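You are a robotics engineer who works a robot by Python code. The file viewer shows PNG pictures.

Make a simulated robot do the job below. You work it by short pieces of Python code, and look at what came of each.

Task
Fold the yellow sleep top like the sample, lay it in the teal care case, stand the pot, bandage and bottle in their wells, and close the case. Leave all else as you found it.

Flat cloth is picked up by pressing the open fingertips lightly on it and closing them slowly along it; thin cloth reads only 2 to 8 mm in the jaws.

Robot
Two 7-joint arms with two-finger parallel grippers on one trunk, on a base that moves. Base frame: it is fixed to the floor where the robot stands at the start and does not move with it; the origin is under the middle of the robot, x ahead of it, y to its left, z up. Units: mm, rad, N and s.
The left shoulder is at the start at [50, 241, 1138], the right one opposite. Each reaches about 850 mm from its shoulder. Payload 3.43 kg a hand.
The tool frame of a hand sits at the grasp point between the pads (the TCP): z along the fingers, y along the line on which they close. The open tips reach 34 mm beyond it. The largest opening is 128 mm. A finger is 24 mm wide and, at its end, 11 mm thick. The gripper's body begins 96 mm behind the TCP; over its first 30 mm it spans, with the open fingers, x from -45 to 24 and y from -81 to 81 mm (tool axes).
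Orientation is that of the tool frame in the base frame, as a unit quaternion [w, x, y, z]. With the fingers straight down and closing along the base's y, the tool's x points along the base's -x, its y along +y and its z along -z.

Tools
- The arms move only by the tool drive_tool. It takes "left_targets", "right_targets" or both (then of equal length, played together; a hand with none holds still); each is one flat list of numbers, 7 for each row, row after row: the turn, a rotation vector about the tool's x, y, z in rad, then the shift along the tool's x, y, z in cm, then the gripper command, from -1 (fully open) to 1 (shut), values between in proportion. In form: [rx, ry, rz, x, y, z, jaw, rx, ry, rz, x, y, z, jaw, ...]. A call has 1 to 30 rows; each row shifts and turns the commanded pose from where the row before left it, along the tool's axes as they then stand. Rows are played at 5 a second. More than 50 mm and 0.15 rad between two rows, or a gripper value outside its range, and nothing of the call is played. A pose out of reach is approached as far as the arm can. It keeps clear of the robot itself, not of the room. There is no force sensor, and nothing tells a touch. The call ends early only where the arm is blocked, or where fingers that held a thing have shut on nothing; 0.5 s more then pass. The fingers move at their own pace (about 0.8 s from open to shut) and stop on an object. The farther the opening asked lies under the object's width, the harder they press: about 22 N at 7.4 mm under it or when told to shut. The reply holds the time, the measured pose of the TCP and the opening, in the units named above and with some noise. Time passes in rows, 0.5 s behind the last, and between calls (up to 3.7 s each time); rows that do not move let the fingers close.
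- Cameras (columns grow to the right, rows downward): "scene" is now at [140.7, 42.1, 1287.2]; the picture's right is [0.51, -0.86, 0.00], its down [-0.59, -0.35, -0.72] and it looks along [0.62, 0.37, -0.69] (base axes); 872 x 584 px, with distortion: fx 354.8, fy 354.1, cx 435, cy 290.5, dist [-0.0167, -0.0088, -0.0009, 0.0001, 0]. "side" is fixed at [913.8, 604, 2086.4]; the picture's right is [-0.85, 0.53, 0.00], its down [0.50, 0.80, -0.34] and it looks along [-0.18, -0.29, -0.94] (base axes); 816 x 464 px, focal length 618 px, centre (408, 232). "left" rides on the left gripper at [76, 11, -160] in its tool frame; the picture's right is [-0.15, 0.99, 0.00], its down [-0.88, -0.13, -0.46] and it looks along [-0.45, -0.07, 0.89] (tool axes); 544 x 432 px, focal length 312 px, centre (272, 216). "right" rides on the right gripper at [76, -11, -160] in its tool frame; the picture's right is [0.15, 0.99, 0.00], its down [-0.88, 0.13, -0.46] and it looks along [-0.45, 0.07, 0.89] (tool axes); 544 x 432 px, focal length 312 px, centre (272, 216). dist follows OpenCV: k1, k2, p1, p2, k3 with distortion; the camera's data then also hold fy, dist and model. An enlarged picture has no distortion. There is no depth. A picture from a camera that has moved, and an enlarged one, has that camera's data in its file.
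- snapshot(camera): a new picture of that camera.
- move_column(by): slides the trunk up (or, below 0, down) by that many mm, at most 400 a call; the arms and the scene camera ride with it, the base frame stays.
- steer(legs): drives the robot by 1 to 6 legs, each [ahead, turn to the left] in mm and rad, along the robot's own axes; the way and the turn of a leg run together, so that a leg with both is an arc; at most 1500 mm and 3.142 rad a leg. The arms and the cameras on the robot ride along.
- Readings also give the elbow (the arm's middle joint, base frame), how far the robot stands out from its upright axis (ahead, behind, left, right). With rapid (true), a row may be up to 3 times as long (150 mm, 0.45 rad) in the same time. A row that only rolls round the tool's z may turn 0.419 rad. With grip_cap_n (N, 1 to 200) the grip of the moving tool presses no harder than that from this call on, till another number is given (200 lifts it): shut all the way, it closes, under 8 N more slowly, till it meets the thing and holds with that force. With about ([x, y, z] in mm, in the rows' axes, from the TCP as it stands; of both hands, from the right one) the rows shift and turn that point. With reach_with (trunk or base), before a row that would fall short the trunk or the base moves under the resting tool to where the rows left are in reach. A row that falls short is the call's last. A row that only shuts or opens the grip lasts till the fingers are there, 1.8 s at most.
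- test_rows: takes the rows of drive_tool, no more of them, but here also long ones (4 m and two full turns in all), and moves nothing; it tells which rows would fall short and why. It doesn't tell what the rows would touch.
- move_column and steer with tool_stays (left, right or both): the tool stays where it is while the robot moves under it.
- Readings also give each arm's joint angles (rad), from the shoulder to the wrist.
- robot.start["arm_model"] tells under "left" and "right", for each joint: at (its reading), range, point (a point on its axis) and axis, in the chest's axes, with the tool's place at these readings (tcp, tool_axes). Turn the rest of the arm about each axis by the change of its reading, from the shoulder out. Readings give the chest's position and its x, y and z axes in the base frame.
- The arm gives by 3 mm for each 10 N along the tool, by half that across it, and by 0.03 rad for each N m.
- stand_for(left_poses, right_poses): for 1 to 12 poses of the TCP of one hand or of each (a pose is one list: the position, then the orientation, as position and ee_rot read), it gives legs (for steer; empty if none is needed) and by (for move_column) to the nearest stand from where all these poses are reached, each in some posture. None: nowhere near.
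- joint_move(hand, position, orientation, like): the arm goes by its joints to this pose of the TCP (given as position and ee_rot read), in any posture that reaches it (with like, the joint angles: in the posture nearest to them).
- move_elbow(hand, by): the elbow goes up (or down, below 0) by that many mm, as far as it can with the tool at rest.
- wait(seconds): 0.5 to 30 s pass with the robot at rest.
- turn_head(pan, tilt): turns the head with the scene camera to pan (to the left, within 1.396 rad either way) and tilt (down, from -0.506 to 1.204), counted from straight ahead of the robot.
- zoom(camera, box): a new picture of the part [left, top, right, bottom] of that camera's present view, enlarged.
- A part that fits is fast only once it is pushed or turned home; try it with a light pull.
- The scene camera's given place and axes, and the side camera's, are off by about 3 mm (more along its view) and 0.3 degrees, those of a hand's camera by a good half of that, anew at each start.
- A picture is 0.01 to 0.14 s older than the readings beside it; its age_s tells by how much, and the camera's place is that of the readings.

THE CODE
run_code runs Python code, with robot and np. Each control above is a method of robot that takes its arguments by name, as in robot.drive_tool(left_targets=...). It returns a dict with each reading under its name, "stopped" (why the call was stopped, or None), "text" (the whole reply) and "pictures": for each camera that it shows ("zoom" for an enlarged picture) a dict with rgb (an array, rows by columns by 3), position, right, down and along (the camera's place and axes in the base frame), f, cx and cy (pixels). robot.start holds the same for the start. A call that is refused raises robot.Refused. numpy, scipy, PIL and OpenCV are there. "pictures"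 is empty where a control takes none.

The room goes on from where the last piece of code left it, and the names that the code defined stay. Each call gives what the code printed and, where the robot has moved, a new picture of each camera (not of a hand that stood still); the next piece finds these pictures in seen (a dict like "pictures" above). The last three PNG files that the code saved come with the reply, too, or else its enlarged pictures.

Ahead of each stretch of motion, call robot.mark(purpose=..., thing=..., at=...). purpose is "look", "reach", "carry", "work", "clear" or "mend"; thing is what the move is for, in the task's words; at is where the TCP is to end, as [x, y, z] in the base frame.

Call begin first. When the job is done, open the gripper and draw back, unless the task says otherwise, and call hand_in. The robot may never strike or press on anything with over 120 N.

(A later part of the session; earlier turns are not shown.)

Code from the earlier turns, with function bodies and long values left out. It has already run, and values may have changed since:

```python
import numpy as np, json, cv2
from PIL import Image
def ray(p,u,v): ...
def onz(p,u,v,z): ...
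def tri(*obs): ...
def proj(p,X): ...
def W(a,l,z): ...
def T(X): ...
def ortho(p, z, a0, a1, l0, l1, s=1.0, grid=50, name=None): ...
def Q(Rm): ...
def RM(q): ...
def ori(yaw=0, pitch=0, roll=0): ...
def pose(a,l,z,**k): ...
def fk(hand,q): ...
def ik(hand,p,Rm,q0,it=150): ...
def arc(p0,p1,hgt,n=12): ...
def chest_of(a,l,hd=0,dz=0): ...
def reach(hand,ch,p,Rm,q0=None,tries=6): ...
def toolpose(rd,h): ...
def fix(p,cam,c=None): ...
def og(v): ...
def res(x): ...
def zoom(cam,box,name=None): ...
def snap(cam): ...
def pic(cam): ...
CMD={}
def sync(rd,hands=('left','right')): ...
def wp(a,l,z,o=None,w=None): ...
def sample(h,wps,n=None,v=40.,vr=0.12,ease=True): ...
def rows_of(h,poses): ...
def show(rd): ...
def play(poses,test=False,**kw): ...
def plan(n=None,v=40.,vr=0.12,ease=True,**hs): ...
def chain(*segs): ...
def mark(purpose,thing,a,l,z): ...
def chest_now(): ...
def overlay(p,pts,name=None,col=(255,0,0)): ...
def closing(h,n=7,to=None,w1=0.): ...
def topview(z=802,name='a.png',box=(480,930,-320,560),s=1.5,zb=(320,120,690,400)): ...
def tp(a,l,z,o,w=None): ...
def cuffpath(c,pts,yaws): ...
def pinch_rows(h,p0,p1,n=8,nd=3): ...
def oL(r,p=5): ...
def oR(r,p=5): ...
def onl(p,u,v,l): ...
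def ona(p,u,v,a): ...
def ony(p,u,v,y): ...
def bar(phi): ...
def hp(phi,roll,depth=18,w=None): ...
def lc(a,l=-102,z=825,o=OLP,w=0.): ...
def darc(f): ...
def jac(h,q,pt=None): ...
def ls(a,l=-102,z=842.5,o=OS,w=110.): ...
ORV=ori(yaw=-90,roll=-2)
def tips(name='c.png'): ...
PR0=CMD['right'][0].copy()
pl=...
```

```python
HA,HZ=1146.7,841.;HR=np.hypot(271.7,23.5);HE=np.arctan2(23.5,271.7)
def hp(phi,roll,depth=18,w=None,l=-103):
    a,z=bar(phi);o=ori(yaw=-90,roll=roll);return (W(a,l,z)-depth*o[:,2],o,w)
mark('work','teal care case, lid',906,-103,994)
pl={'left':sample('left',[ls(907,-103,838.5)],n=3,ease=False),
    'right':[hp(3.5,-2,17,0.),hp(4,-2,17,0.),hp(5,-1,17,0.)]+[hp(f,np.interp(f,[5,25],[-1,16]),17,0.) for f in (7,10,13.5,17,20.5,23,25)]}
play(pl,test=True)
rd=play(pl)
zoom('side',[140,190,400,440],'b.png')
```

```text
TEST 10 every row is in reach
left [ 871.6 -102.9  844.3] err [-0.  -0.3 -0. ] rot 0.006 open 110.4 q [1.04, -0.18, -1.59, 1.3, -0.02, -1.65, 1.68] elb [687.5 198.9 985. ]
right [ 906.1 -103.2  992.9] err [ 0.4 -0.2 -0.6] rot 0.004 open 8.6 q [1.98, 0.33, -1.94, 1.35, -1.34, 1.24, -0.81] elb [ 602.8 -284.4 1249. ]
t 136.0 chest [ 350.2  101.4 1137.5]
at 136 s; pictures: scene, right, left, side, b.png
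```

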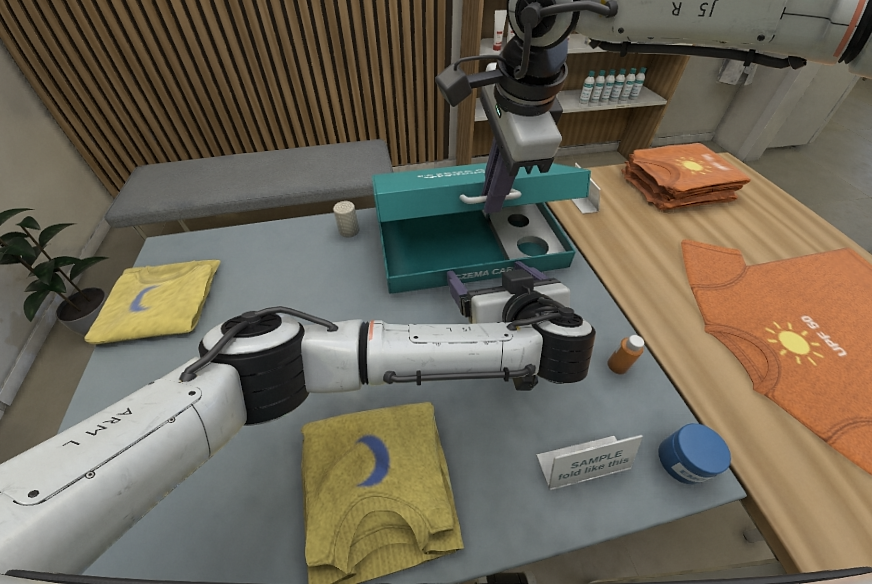

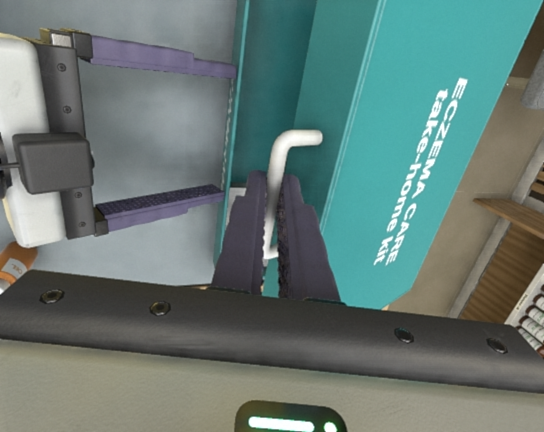

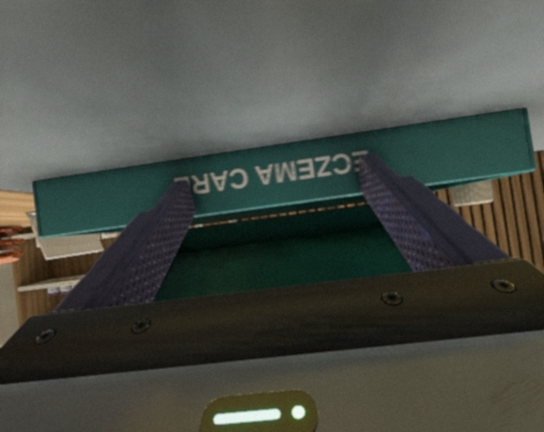

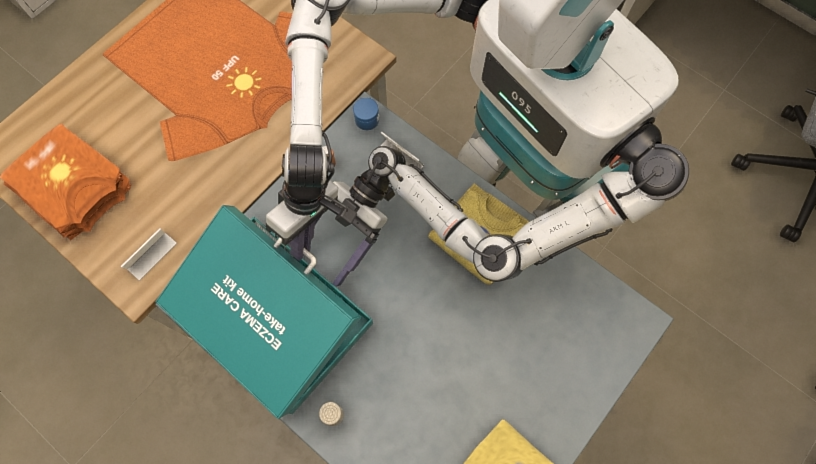

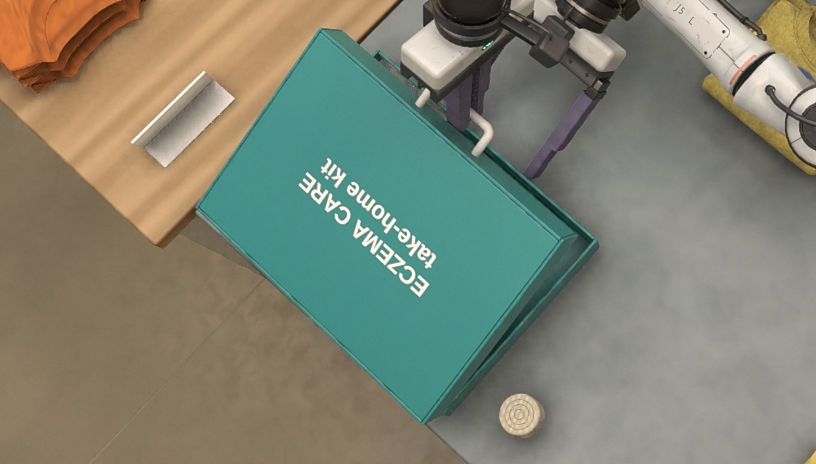

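```python
mark('work','teal care case, lid',997,-103,1091)
pl={'left':sample('left',[ls(862,-100,852),ls(835,-55,880,ori(yaw=-15,pitch=52),100),tp(785,70,905,ori(yaw=-48,pitch=30),70),tp(720,230,900,ori(yaw=-85,pitch=5),56)],n=18),
    'right':sample('right',[hp(f,np.interp(f,[25,55],[16,42]),17,0.) for f in range(30,56,5)],n=9)}
play(pl,test=True)
rd=play(pl)
```

```text
TEST 18 every row is in reach
left [720.2 233.4 934.3] err [0.4 0.5 0.4] rot 0.004 open 57.6 q [1.27, 1.02, -1.11, 2.32, 1.6, -1.74, -0.01] elb [ 670.   541.4 1093. ]
right [ 998.  -103.1 1091. ] err [-0.7 -0.1  1.3] rot 0.006 open 8.6 q [2.05, 0.31, -1.92, 1.3, -1.61, 0.99, -0.71] elb [ 595.5 -277.7 1271.1]
t 140.0 chest [ 349.8  101.6 1137.8]
at 140 s; pictures: scene, right, left, side
```

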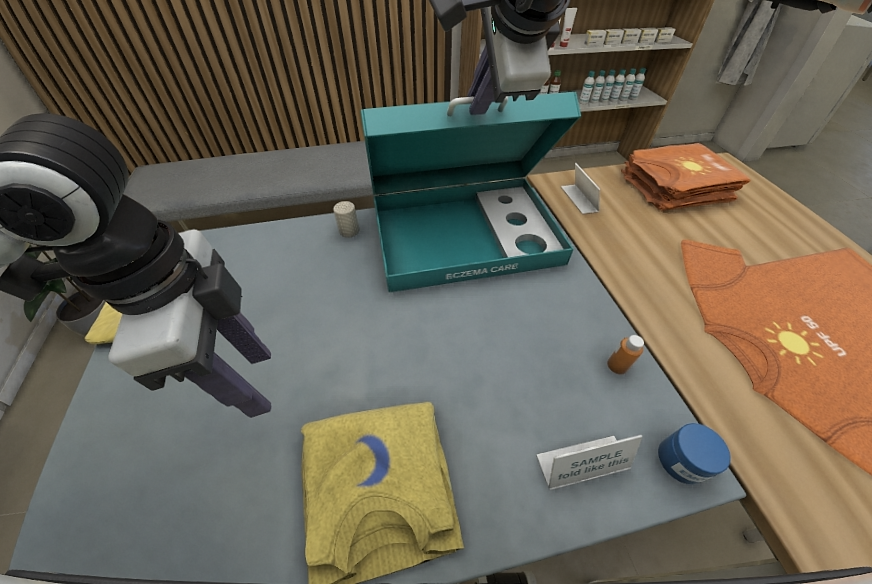

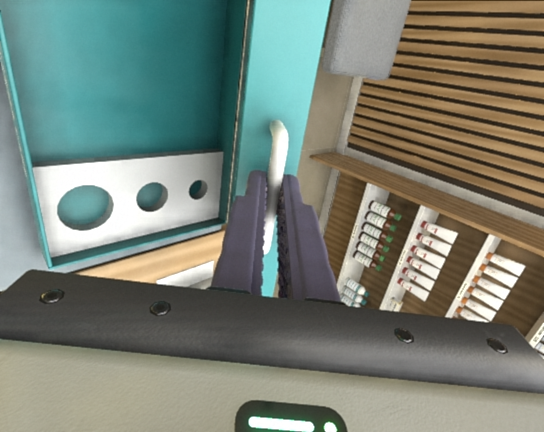

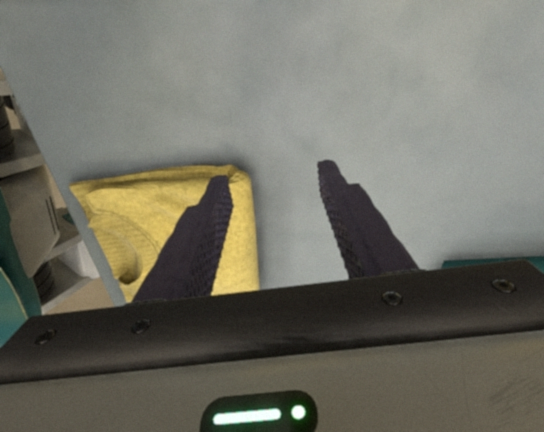

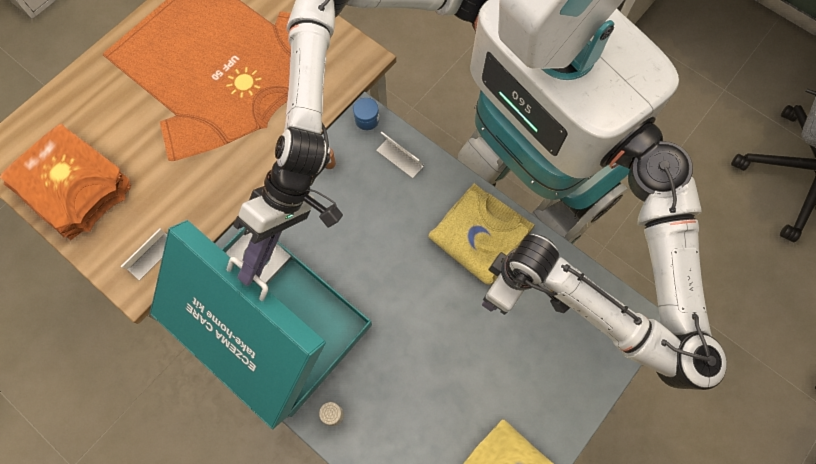

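```python
ZA=zoom('scene',[355,85,605,300],'a.png');ZB=zoom('side',[140,190,400,440],'b.png');ZC=zoom('right',[10,100,290,322],'c.png')
```

```text
at 140 s; pictures: a.png, b.png, c.png
```

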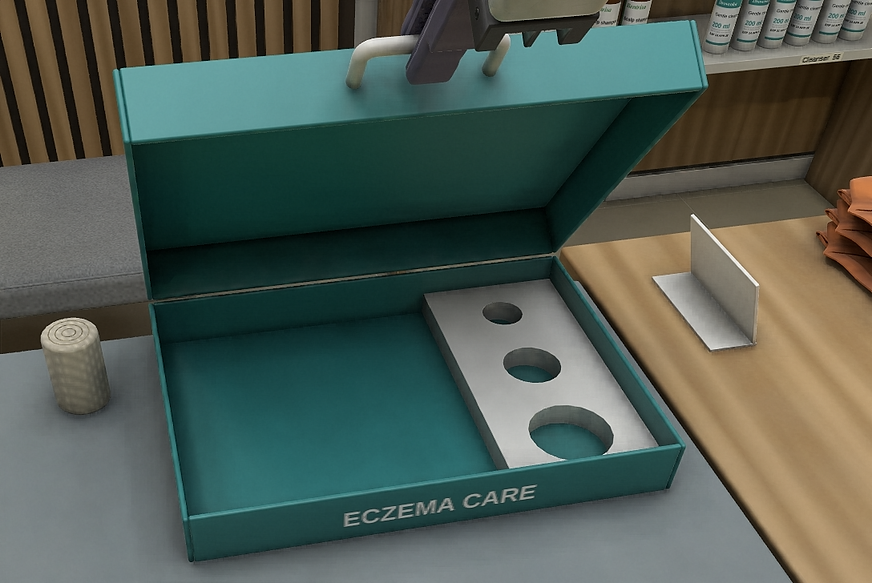

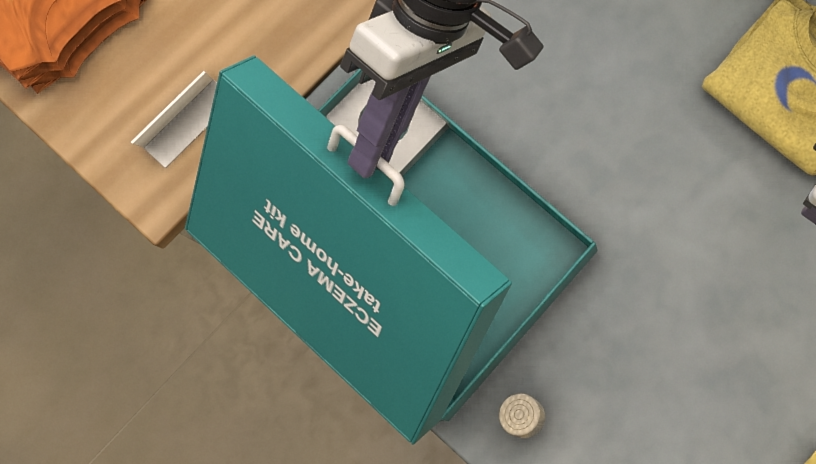

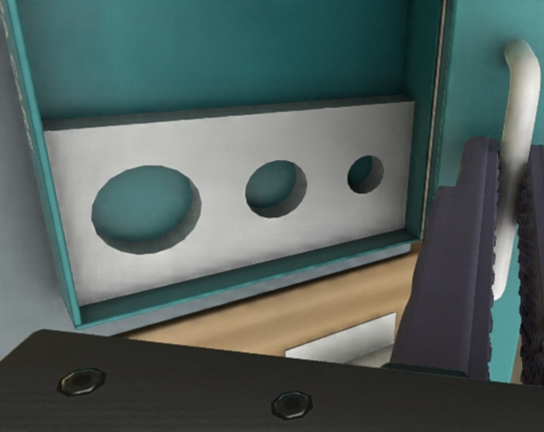

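```python
for n,*o in [('rim fl',(ZA,187,520),(ZB,597,245)),('rim fr',(ZA,685,446),(ZC,79,327)),('rim br',(ZA,556,256),(ZC,421,239)),('lid rim fl',(ZA,128,143),(ZB,511,284)),('lid top fl',(ZA,116,70),(ZB,479,308)),('lid top fr',(ZA,696,21),(ZB,220,71)),('lid rim fr',(ZA,707,87),(ZB,254,56)),
 ('tray bl',(ZA,424,294),(ZC,415,100)),('pot well',(ZA,571,433),(ZC,146,209)),('band well',(ZA,532,365),(ZC,276,189)),('bottle well',(ZA,502,313),(ZC,365,174)),('handle L',(ZA,363,49),(ZB,398,180),(ZC,519,52)),('root L',(ZA,354,82),(ZB,393,200))]:
    X,e=tri(*o);print(n,T(X),e)
print('rim bl',T(onz(ZA,150,303,841)),'floor bl',T(ona(ZA,166,343,1147)))
p,Rm=toolpose(rd,'right');X,_=tri((ZA,363,49),(ZB,398,180),(ZC,519,52));print('bar in tool',Rm.T@(X-p))
```

```text
rim fl [915.3  66.5 838.2] [2.6, 2.6]
rim fr [ 917.1 -279.7  832.7] [0.7, 0.7]
rim br [1168.  -286.5  828.4] [0.4, 0.4]
lid rim fl [1014.8   64.4 1034.9] [1.1, 1.1]
lid top fl [1049.5   63.2 1059.7] [0.1, 0.1]
lid top fr [1042.3 -277.4 1060.3] [0.5, 0.5]
lid rim fr [1010.2 -276.5 1035.7] [0.2, 0.2]
tray bl [1163.3 -167.5  810.5] [1.1, 1.1]
pot well [ 964.4 -219.1  815.3] [0.8, 0.8]
band well [1047.  -221.3  814. ] [0.4, 0.4]
bottle well [1119.  -222.4  813.2] [0.4, 0.4]
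handle L [1011.6  -65.  1073.6] [1.3, 3.3, 4.5]
root L [1027.6  -66.3 1050.6] [0.3, 0.3]
rim bl [1154.7   62.8  841. ] floor bl [1147.    55.   806.9]
bar in tool [38.2 -1.7 21.9]
at 140 s; pictures: none, as the robot has not moved
```

```python
mark('work','teal care case, lid',992,-103,1087)
p,o,_=CMD['right']
p1=p+W(-12,0.5,1.3)
rd=play({'right':[(p+(p1-p)*t,o,0.) for t in (.4,.8,1)]+[(p1,o,13.),(p1+3*o[:,2]+2*o[:,1],o,13.),(p1+7*o[:,2]+2*o[:,1],o,13.)]})
rd=robot.steer(legs=[[16,0.208]],tool_stays='both');print(rd['stopped'],rd['robot x, y, heading']);sync(rd);show(rd)
ZA=zoom('scene',[430,65,700,300],'a.png');ZB=zoom('side',[140,190,400,440],'b.png');ZC=zoom('right',[10,100,290,322],'c.png')
```

```text
left [720.1 232.4 934.2] err [ 0.4 -0.6  0.3] rot 0.002 open 57.6 q [1.27, 1.02, -1.11, 2.32, 1.6, -1.74, -0.01] elb [ 670.6  540.1 1093. ]
right [ 992.8 -102.7 1087.1] err [-0.1 -0.2 -0. ] rot 0.005 open 12.5 q [2.05, 0.33, -1.92, 1.33, -1.62, 0.99, -0.69] elb [ 593.3 -281.2 1271. ]
t 141.9 chest [ 350.1  101.5 1137.8]
None [320.3, 211.4, 0.325]
left [719.8 233.1 934. ] err [0. 0. 0.] rot 0.000 open 57.6 q [1.31, 0.73, -1.17, 2.18, 1.55, -1.78, -0.07] elb [ 653.5  533.2 1083. ]
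right [ 993.4 -102.4 1087.7] err [0. 0. 0.] rot 0.000 open 12.5 q [2.2, 0.67, -2.04, 1.67, -1.72, 1.04, -0.51] elb [ 627.  -318.9 1280. ]
t 144.5 chest [ 366.    99.5 1137.6]
at 145 s; pictures: scene, right, side, a.png, b.png, c.png
```

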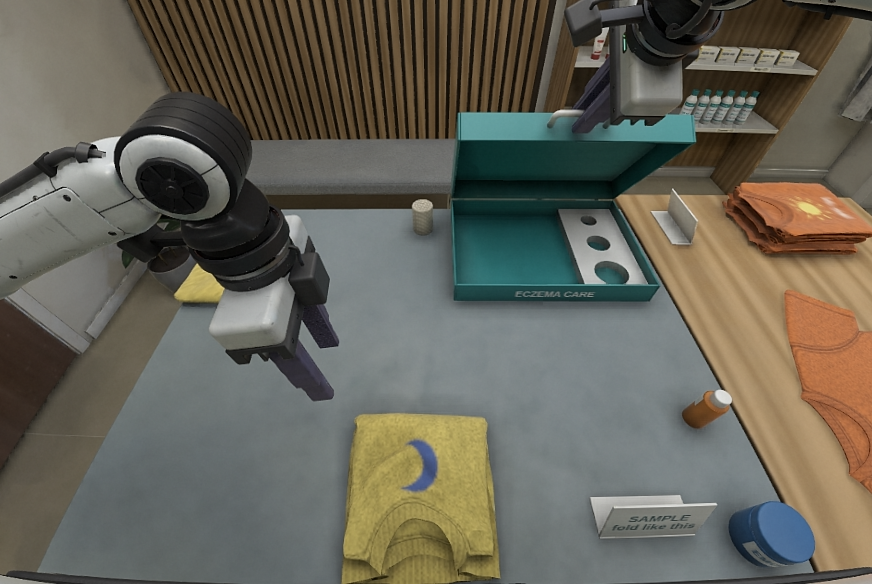

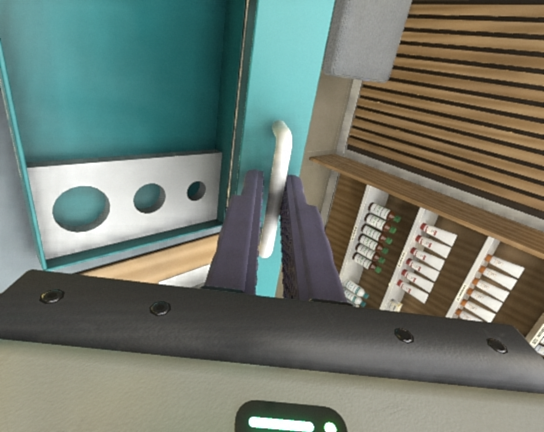

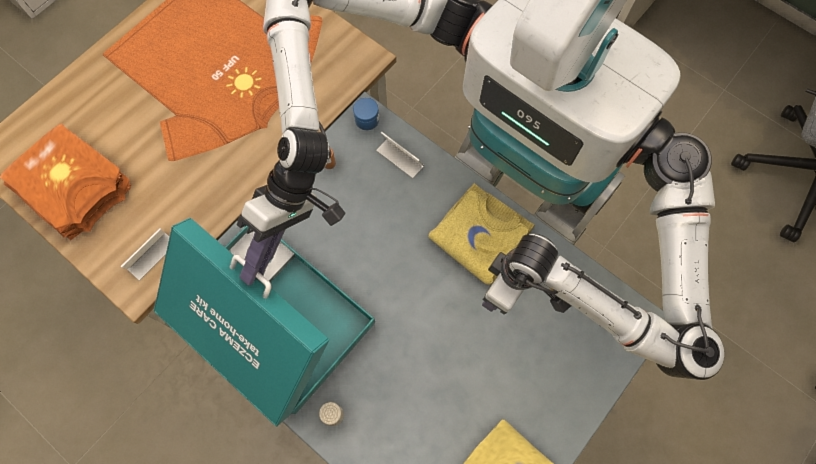

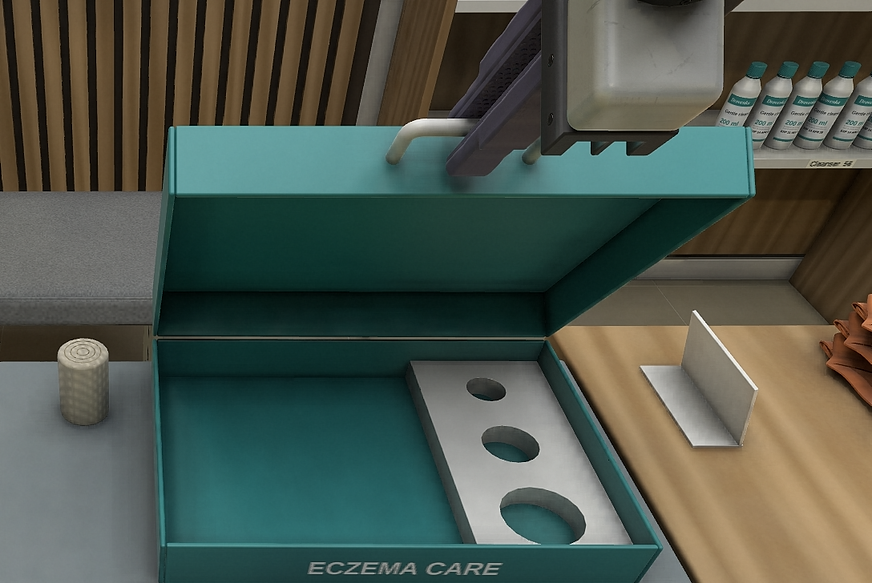

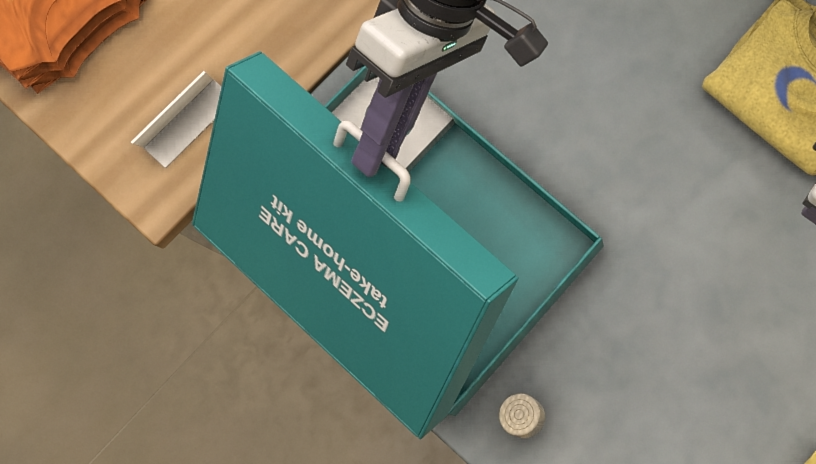

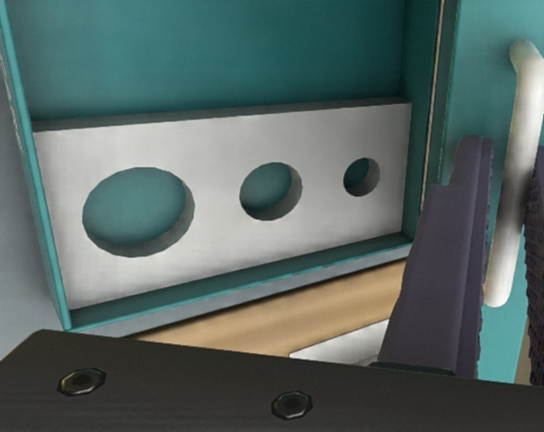

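```python
res_={}
for n,*o in [('rim fl',(ZA,163,548),(ZB,603,239)),('rim fr',(ZA,662,547),(ZC,67,331)),('rim br',(ZA,548,339),(ZC,417,242)),('lid rim fl',(ZA,171,196),(ZB,518,280)),('lid top fl',(ZA,169,127),(ZB,485,303)),('lid top fr',(ZA,752,128),(ZB,226,67)),('lid rim fr',(ZA,755,196),(ZB,261,52)),
 ('tray bl',(ZA,411,361),(ZC,411,102)),('pot well',(ZA,543,516),(ZC,138,212)),('band well',(ZA,510,444),(ZC,271,191)),('bottle well',(ZA,486,389),(ZC,362,177)),('handle L',(ZA,408,127),(ZB,404,175),(ZC,524,53)),('root L',(ZA,393,158),(ZB,399,196)),('bandage top',(ZA,83,351),(ZB,520,415)),('sign2',(ZA,694,310),(ZB,204,71)),('sign2b',(ZA,641,366),(ZB,165,167))]:
    X,e=tri(*o);res_[n]=T(X);print(n,T(X),e)
print(T(onz(ZB,603,239,841)),T(onz(ZA,163,548,841)),T(onz(ZA,662,547,841)),T(onz(ZC,67,331,841)),T(onz(ZA,548,339,841)),T(onz(ZC,417,242,841)))
p,Rm=toolpose(rd,'right');print('bar',T(p+Rm@np.array([0,2,17.])))
```

```text
rim fl [905.9  68.2 837.8] [1.5, 1.5]
rim fr [ 907.5 -276.6  834.9] [1.3, 1.3]
rim br [1155.5 -282.   832.5] [1.2, 1.2]
lid rim fl [1008.    67.  1035.6] [1.1, 1.1]
lid top fl [1042.9   65.6 1061. ] [1.1, 1.1]
lid top fr [1035.9 -275.4 1061.7] [0.6, 0.6]
lid rim fr [1002.7 -274.4 1036.8] [0.9, 0.9]
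tray bl [1151.6 -165.   813.1] [1.5, 1.5]
pot well [ 955.4 -217.4  816.5] [1.1, 1.1]
band well [1038.6 -219.7  813.9] [0.8, 0.8]
bottle well [1111.4 -221.7  812.6] [0.7, 0.7]
handle L [1004.7  -62.8 1075.3] [0.6, 3.9, 4.3]
root L [1021.4  -64.4 1051.7] [0.3, 0.3]
bandage top [1101.2  125.9  860.5] [1.1, 1.1]
sign2 [1057.8 -341.5  929.4] [18.5, 18.5]
sign2b [1160.1 -381.4  800.1] [0.7, 0.7]
[906.1  70.3 841. ] [903.4  66.9 841. ] [ 902.5 -273.   841. ] [ 907.2 -270.8  841. ] [1143.7 -276.1  841. ] [1148.9 -274.7  841. ]
bar [1006.3 -102.4 1076.4]
at 145 s; pictures: none, as the robot has not moved
```

```python
HA,HZ=1148.5,841.;HR=273.;HE=np.radians(5.0)
mark('work','teal care case, lid',1184,-102,1118)
f0=np.degrees(np.arctan2(1074.9-HZ,HA-1007.6))-5;print(f0)
def hp(phi,roll,depth=18,w=None,l=-102.5):
    a,z=bar(phi);o=ori(yaw=-90,roll=roll);return (W(a,l,z)-depth*o[:,2],o,w)
fs=[f0+(96-f0)*t for t in (0.04,.12,.23,.36,.5,.64,.77,.88,.96,1)]
pl={'right':[hp(f0,42,19,0.)]*2+[hp(f,np.interp(f,[f0,96],[42,62]),19,0.) for f in fs]}
p,o,_=pl['right'][-1];pl['right']+=[(p,o,17.)]*2
play(pl,test=True)
rd=play(pl,grip_cap_n=10)
zoom('side',[100,190,400,464],'b.png')
```

```text
53.93548475843146
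TEST 14 every row is in reach
left [719.8 233.1 934. ] err [0. 0. 0.] rot 0.003 open 57.6 q [1.31, 0.73, -1.17, 2.19, 1.54, -1.78, -0.07] elb [ 653.5  533.2 1083. ]
right [1183.4 -102.5 1117.9] err [-0.4 -0.  -0. ] rot 0.005 open 16.9 q [1.91, 0.33, -2.0, 0.89, -1.87, 0.65, -0.7] elb [ 700.9 -224.6 1230. ]
t 147.9 chest [ 366.1   99.6 1138.1]
at 148 s; pictures: scene, right, side, b.png
```

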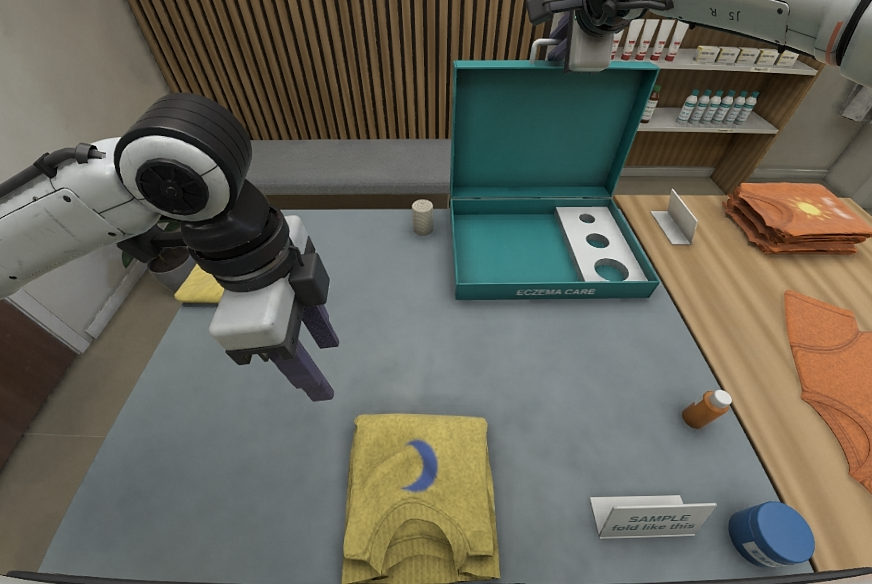

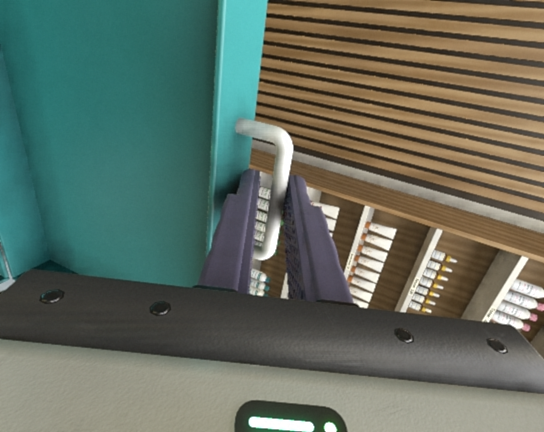

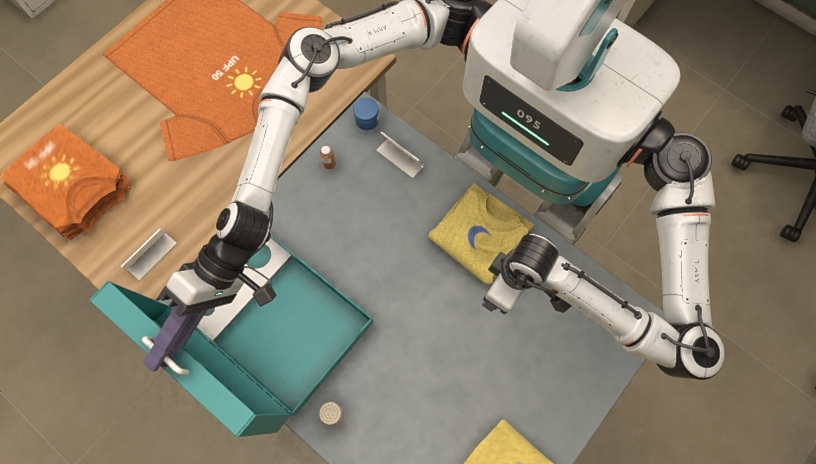

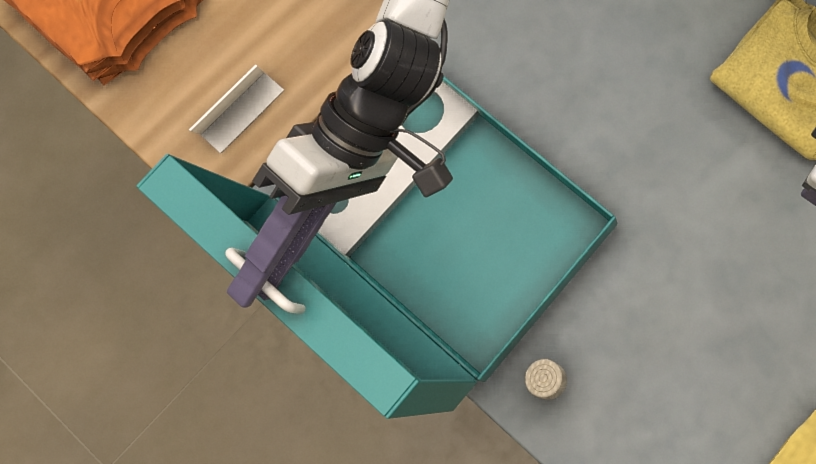

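```python
mark('clear','teal care case, lid',1130,-102,1146)
Z0=zoom('side',[85,270,215,400])
p,o,_=CMD['right']
rd=play({'right':[(p-4*o[:,2]+1*o[:,1],o,17.),(p-8*o[:,2]+2.5*o[:,1],o,17.)]})
Z1_=zoom('side',[85,270,215,400])
Image.fromarray(np.hstack([Z0['rgb'][:,150:700],Z1_['rgb'][:,150:700]])).save('a.png')
```

```text
left [719.8 233.1 934. ] err [0. 0. 0.] rot 0.003 open 57.6 q [1.31, 0.73, -1.17, 2.19, 1.54, -1.78, -0.07] elb [ 653.5  533.2 1083. ]
right [1177.6 -102.5 1124. ] err [-0.3  0.   0.1] rot 0.005 open 16.9 q [1.93, 0.35, -2.0, 0.93, -1.88, 0.67, -0.68] elb [ 698.1 -230.  1235. ]
t 148.8 chest [ 366.1   99.6 1138.1]
at 149 s; pictures: scene, right, side, a.png
```

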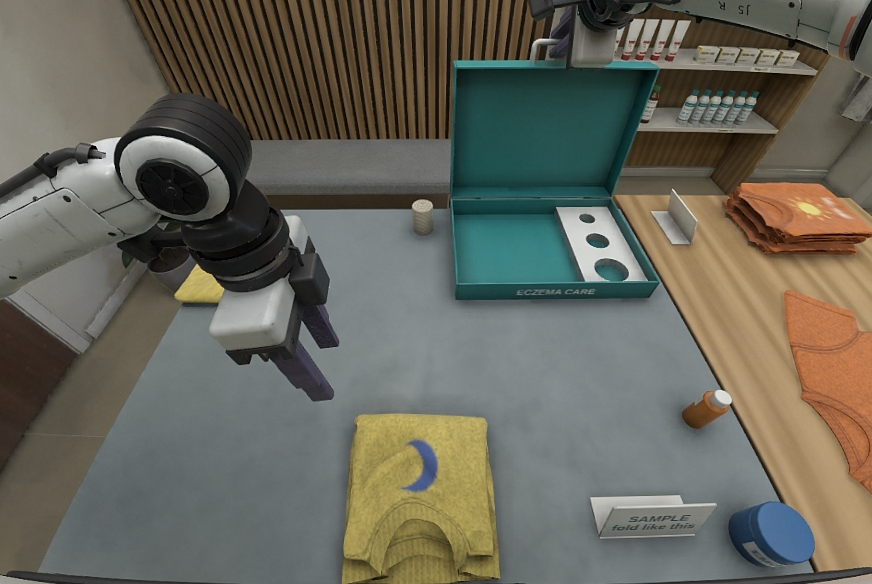

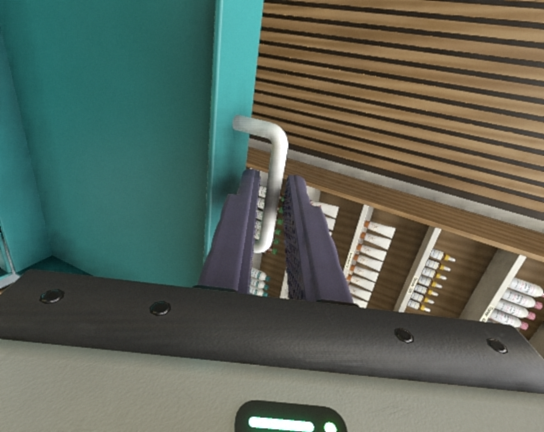

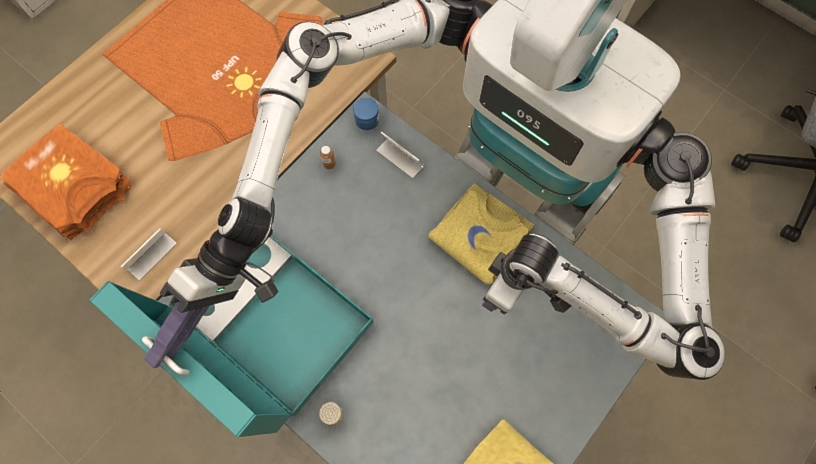

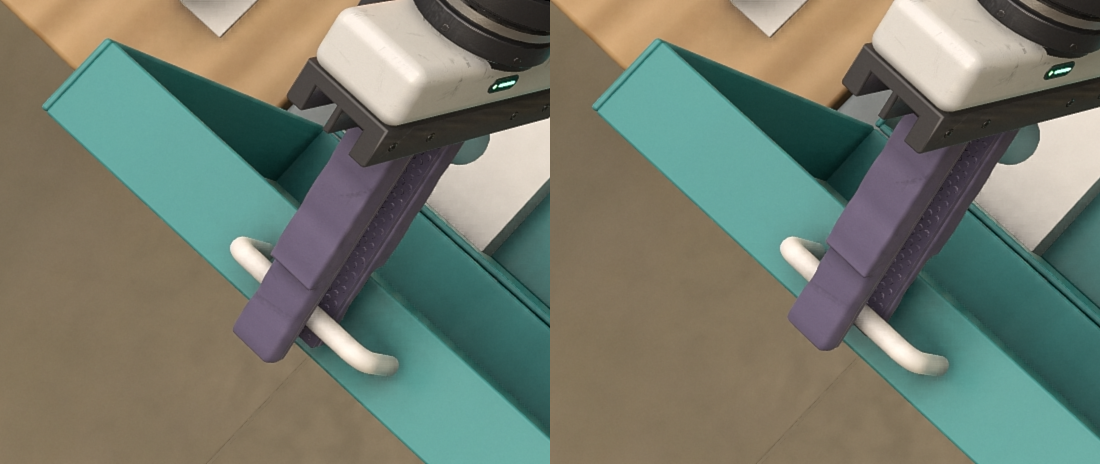

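```python
SA=zoom('scene',[320,395,520,584],'a.png');SB=zoom('left',[50,120,300,318],'b.png')
def stereo(pa,pb,pts,zs,r=9):
    out=[]
    for a,l in pts:
        best=[]
        for z in zs:
            ims=[np.array(ortho(p,z,a-r,a+r,l-r,l+r,1.5,grid=0)).astype(np.float32).mean(2) for p in (pa,pb)]
            ims=[cv2.GaussianBlur(i,(0,0),1)-cv2.GaussianBlur(i,(0,0),6) for i in ims]
            best.append(np.corrcoef(ims[0].ravel(),ims[1].ravel())[0,1])
        k=int(np.nanargmax(best));out.append((a,l,float(zs[k]),round(float(best[k]),2)))
    return out
SD=zoom('side',[420,170,560,295],'c.png')
print(stereo(SA,SD,[(a,l) for a in (675,650,620) for l in (50,72,100,130,170,190)],np.arange(805,850,1.),11))
```

```text
[(675, 50, 831.0, 0.6), (675, 72, 832.0, 0.5), (675, 100, 841.0, 0.59), (675, 130, 839.0, 0.81), (675, 170, 834.0, 0.83), (675, 190, 831.0, 0.21), (650, 50, 833.0, 0.82), (650, 72, 837.0, 0.71), (650, 100, 844.0, 0.97), (650, 130, 835.0, 0.75), (650, 170, 823.0, 0.25), (650, 190, 816.0, 0.05), (620, 50, 829.0, 0.77), (620, 72, 832.0, 0.63), (620, 100, 834.0, 0.84), (620, 130, 828.0, 0.85), (620, 170, 823.0, 0.26), (620, 190, 832.0, 0.38)]
at 149 s; pictures: a.png, b.png, c.png
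```

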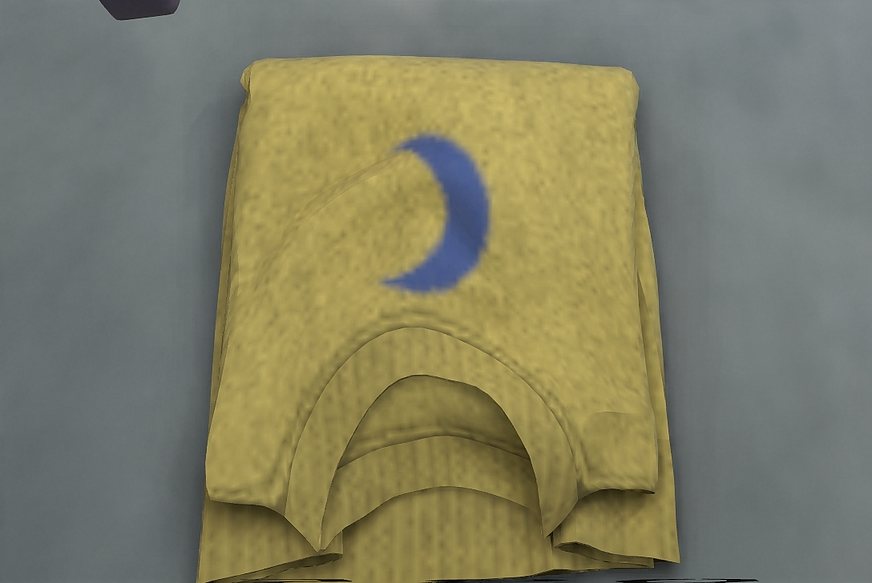

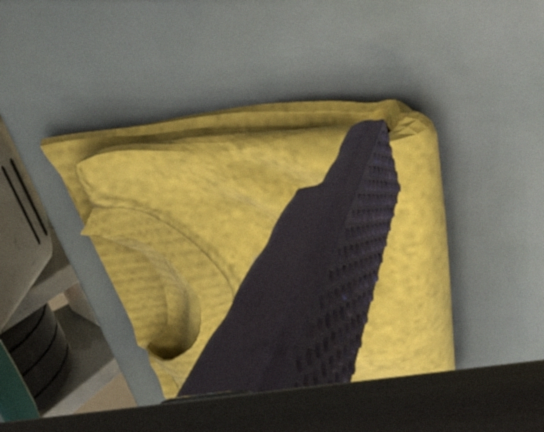

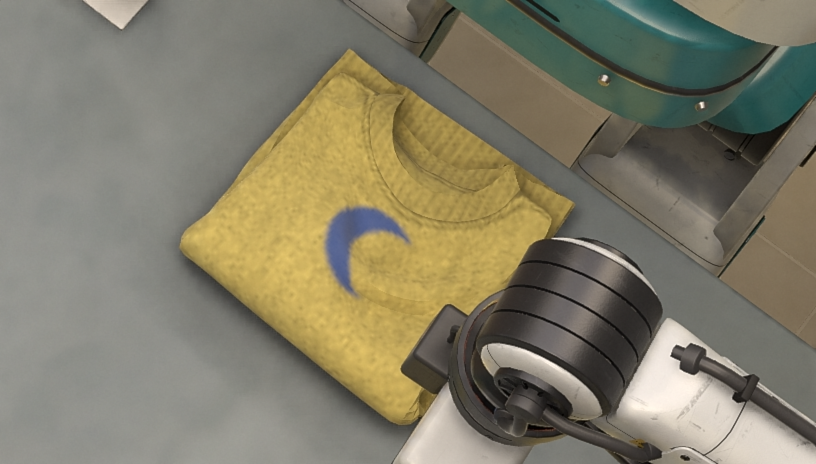

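```python
def gL(r,p=11): return ori(yaw=-90,pitch=p,roll=r)
def gR(r,p=11): return ori(yaw=-90,pitch=-p,roll=r)
p,o,_=CMD['right']
app=dict(right=[(p-45*o[:,2],o,22.),tp(1040,-85,1110,ori(yaw=-90,roll=45),40),tp(820,10,960,gR(10,6),52),tp(690,64,880,gR(-12),52),tp(673,69,852,gR(-14),52)],
         left=[tp(700,205,885,gL(-8,9),54),tp(676,175,852,gL(-14),52)])
cp=[(670,0,850,-10),(690,-20,950,0),(770,-115,990,10),(860,-170,985,20),(940,-172,960,27),(1020,-172,905,33),(1075,-172,860,38),(1112,-172,828,40)]
car=dict(left=[tp(a,172+dl,z,gL(r,11+7*max(0,r-10)/30)) for a,dl,z,r in cp],right=[tp(a,70+dl,z,gR(r,11-5*max(0,r-10)/30)) for a,dl,z,r in cp])
pl=chain(app);play(pl,test=True)
sv={h:list(c) for h,c in CMD.items()}
play(chain(app,car),test=True)
```

```text
TEST 20 every row is in reach
TEST 41 every row is in reach
at 149 s; pictures: scene, side
```

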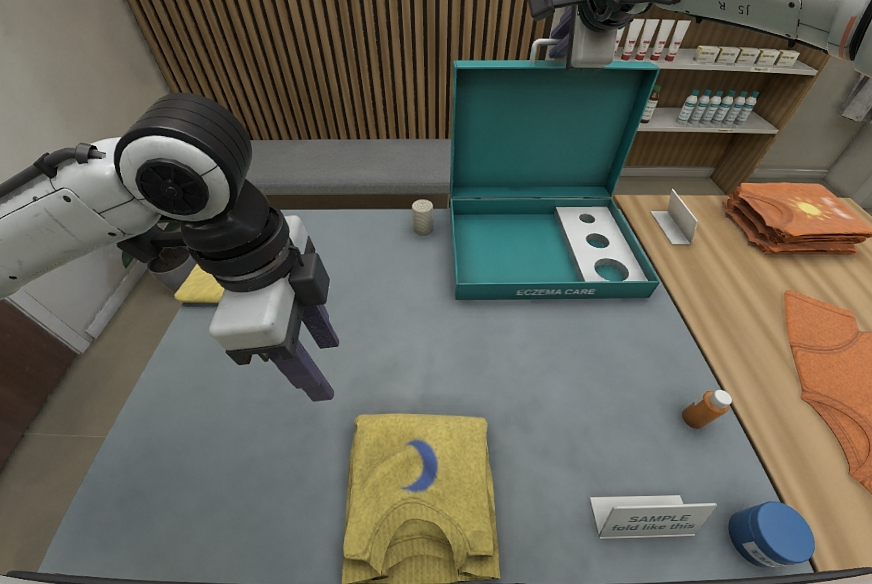

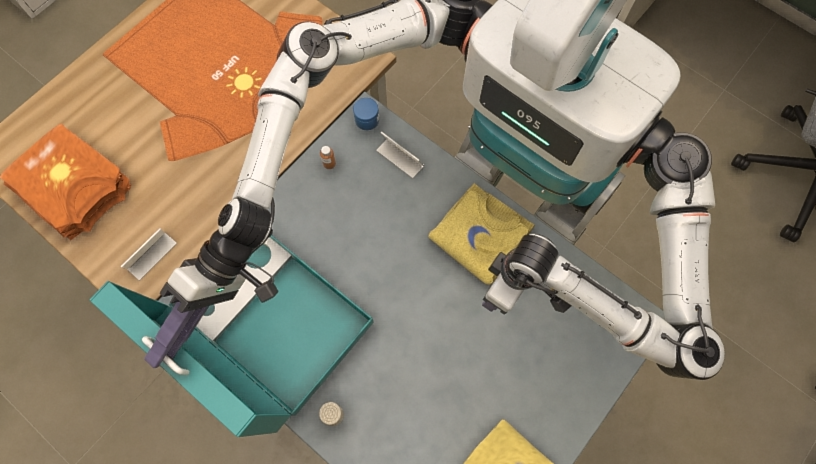

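```python
mark('reach','folded yellow sleep top',681,63,843)
rd=play(pl,grip_cap_n=200)
```

```text
left [684.3 180.6 883.9] err [ 0.1 -0.7 -0.5] rot 0.003 open 51.7 q [1.16, 0.62, -1.22, 2.07, 1.61, -1.68, -0.19] elb [ 660.1  505.7 1041. ]
right [681.2  62.4 883.8] err [-0.  -0.3 -0.6] rot 0.005 open 49.9 q [1.85, 0.45, -1.97, 2.0, -1.15, 1.07, -0.24] elb [ 694.2 -260.3 1210. ]
t 153.3 chest [ 366.1   99.6 1138.3]
at 153 s; pictures: scene, right, left, side
```

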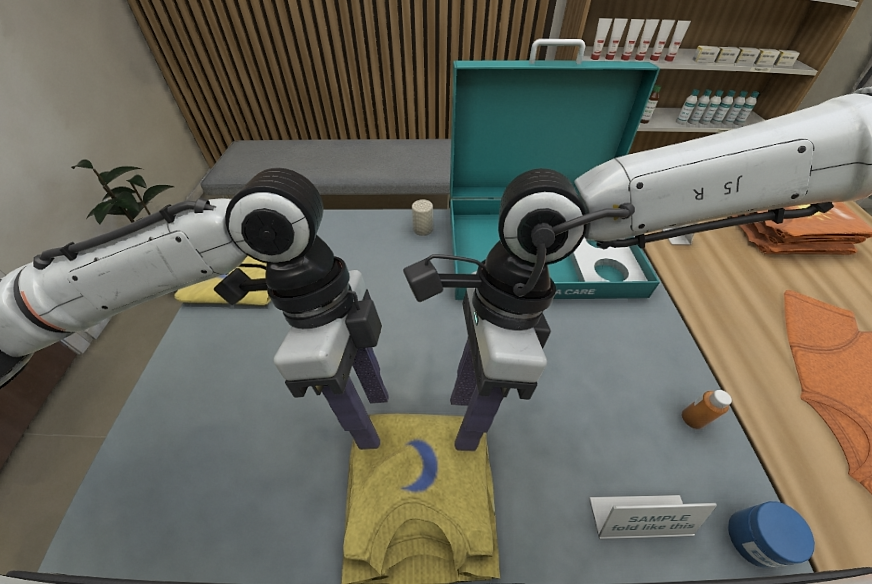

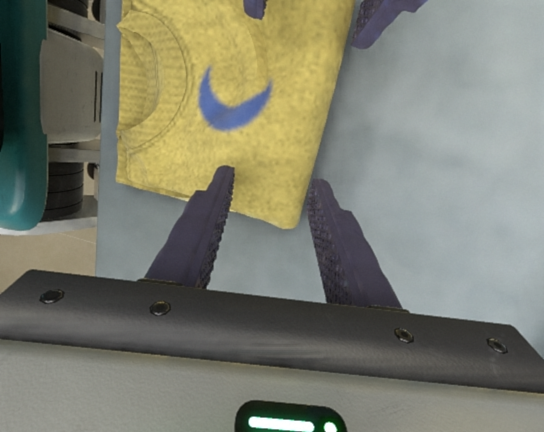

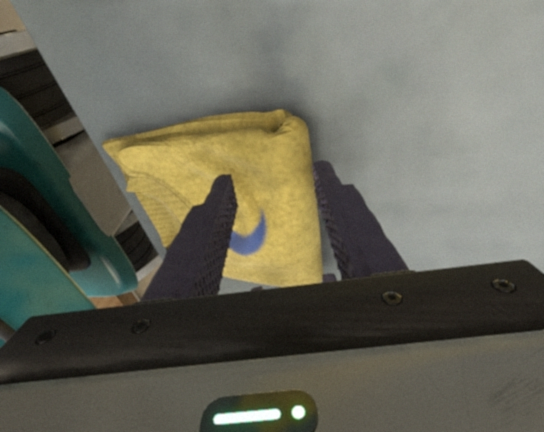

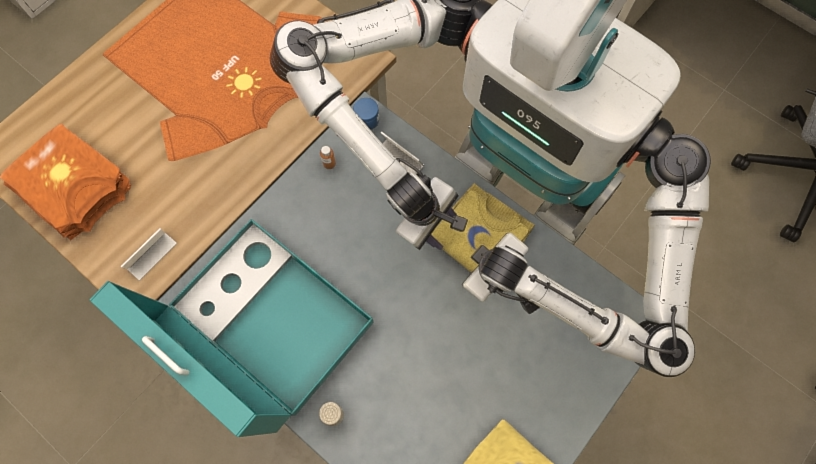

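```python
print([T(onz(pic('right'),u,v,818)) for u,v in ((313,175),(352,20))],[T(onz(pic('left'),u,v,818)) for u,v in ((313,160),(322,270))])
pl=plan(n=6,left=[tp(677,172,825,gL(-14),52),tp(677,172,811,gL(-14),52)],right=[tp(674,71,825,gR(-14),52),tp(674,71,811,gR(-14),52)])
rd=play(pl)
zoom('left',[160,80,400,270],'b.png');zoom('right',[160,80,400,270],'c.png')
```

```text
[array([696.4,  79.1, 818. ]), array([698.5, 182.4, 818. ])] [array([698.1, 172.7, 818. ]), array([693.4,  54.9, 818. ])]
left [685.1 177.8 843.3] err [-0.2 -0.5 -0.1] rot 0.003 open 51.5 q [1.09, 0.62, -1.27, 2.04, 1.51, -1.62, -0.24] elb [ 653.4  504.8 1022. ]
right [682.   64.9 843.7] err [-0.2  0.2  0.3] rot 0.003 open 49.9 q [1.77, 0.42, -2.03, 1.98, -1.23, 1.01, -0.23] elb [ 702.5 -251.5 1188. ]
t 154.9 chest [ 366.    99.6 1138.3]
at 157 s; pictures: scene, right, left, side, b.png, c.png
```

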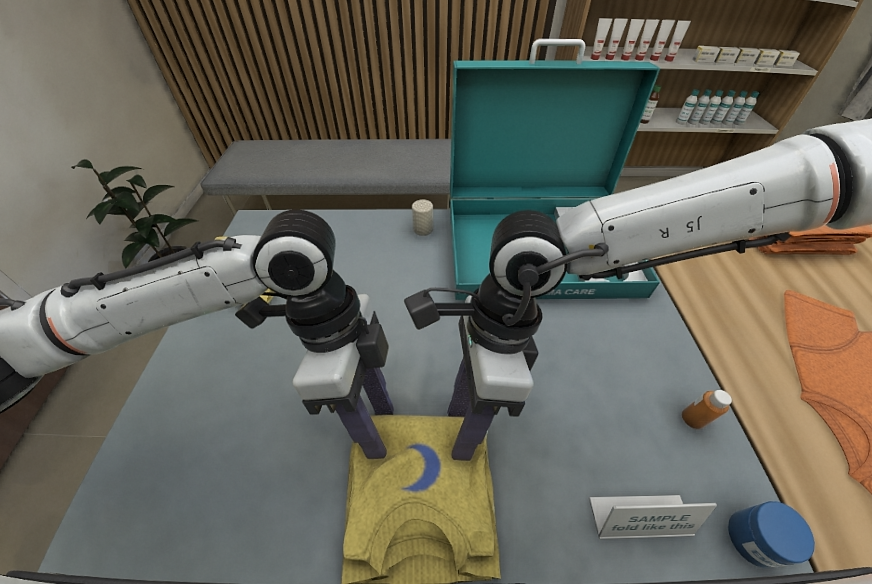

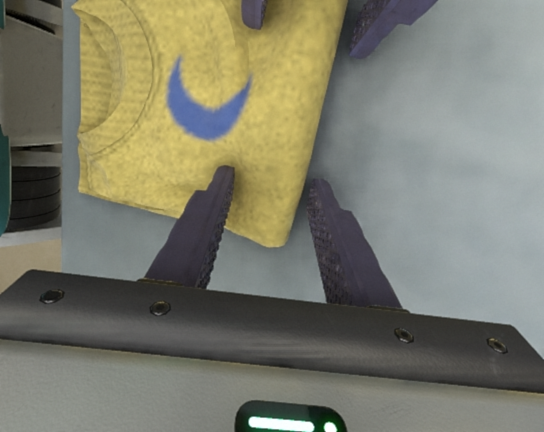

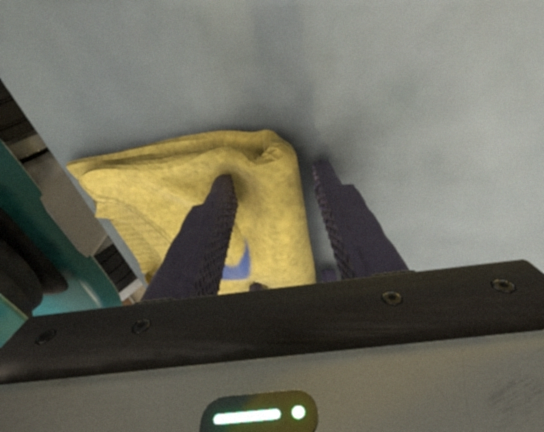

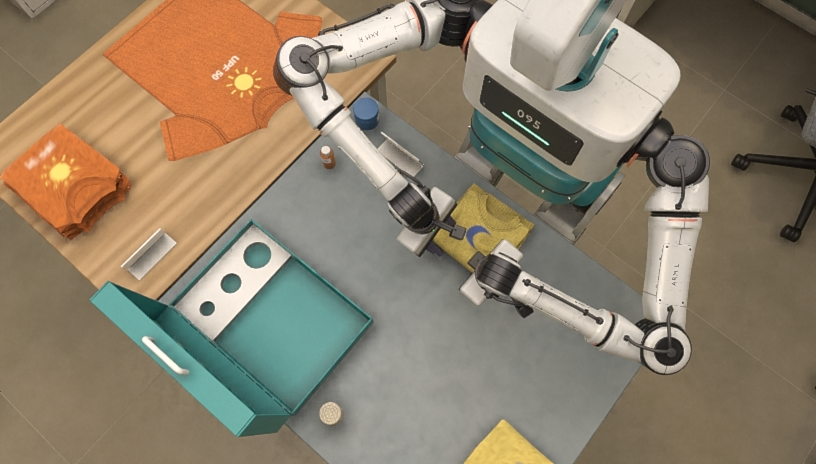

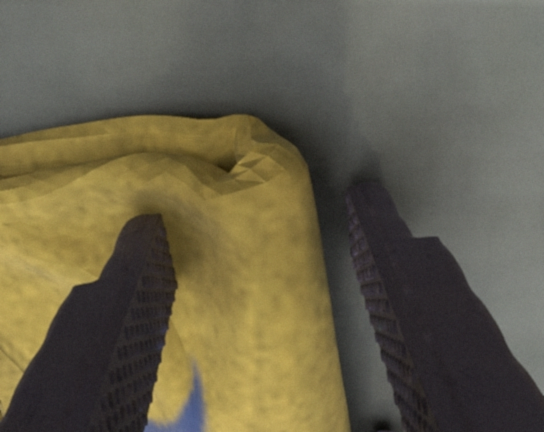

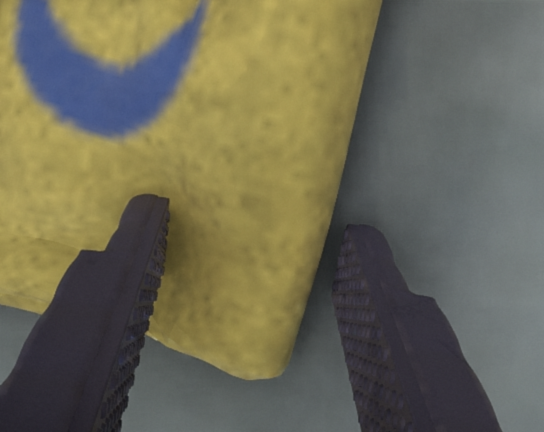

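```python
print({h:(T(c[0]),c[2]) for h,c in CMD.items()})
mark('reach','folded yellow sleep top',680,65,840)
pl=plan(n=3,left=[tp(675,172,807.5,gL(-11),52)],right=[tp(673,71,807.5,gR(-11),52)])
rd=play(pl)
zoom('left',[160,80,400,270],'b.png');zoom('right',[160,80,400,270],'c.png')
```

```text
{'left': (array([685.2, 178.3, 843.4]), np.float64(52.0)), 'right': (array([682.2,  64.7, 843.4]), np.float64(52.0))}
left [682.2 178.1 841.7] err [ 0.7 -0.3  1.4] rot 0.006 open 51.5 q [1.09, 0.64, -1.28, 2.1, 1.45, -1.6, -0.2] elb [ 649.5  509.2 1023. ]
right [680.2  64.8 841.5] err [0.7 0.1 1.2] rot 0.005 open 49.9 q [1.8, 0.42, -2.06, 2.03, -1.3, 0.95, -0.16] elb [ 700.9 -249.9 1197. ]
t 158.8 chest [ 366.    99.5 1139.2]
at 159 s; pictures: scene, left, side, b.png, c.png
```

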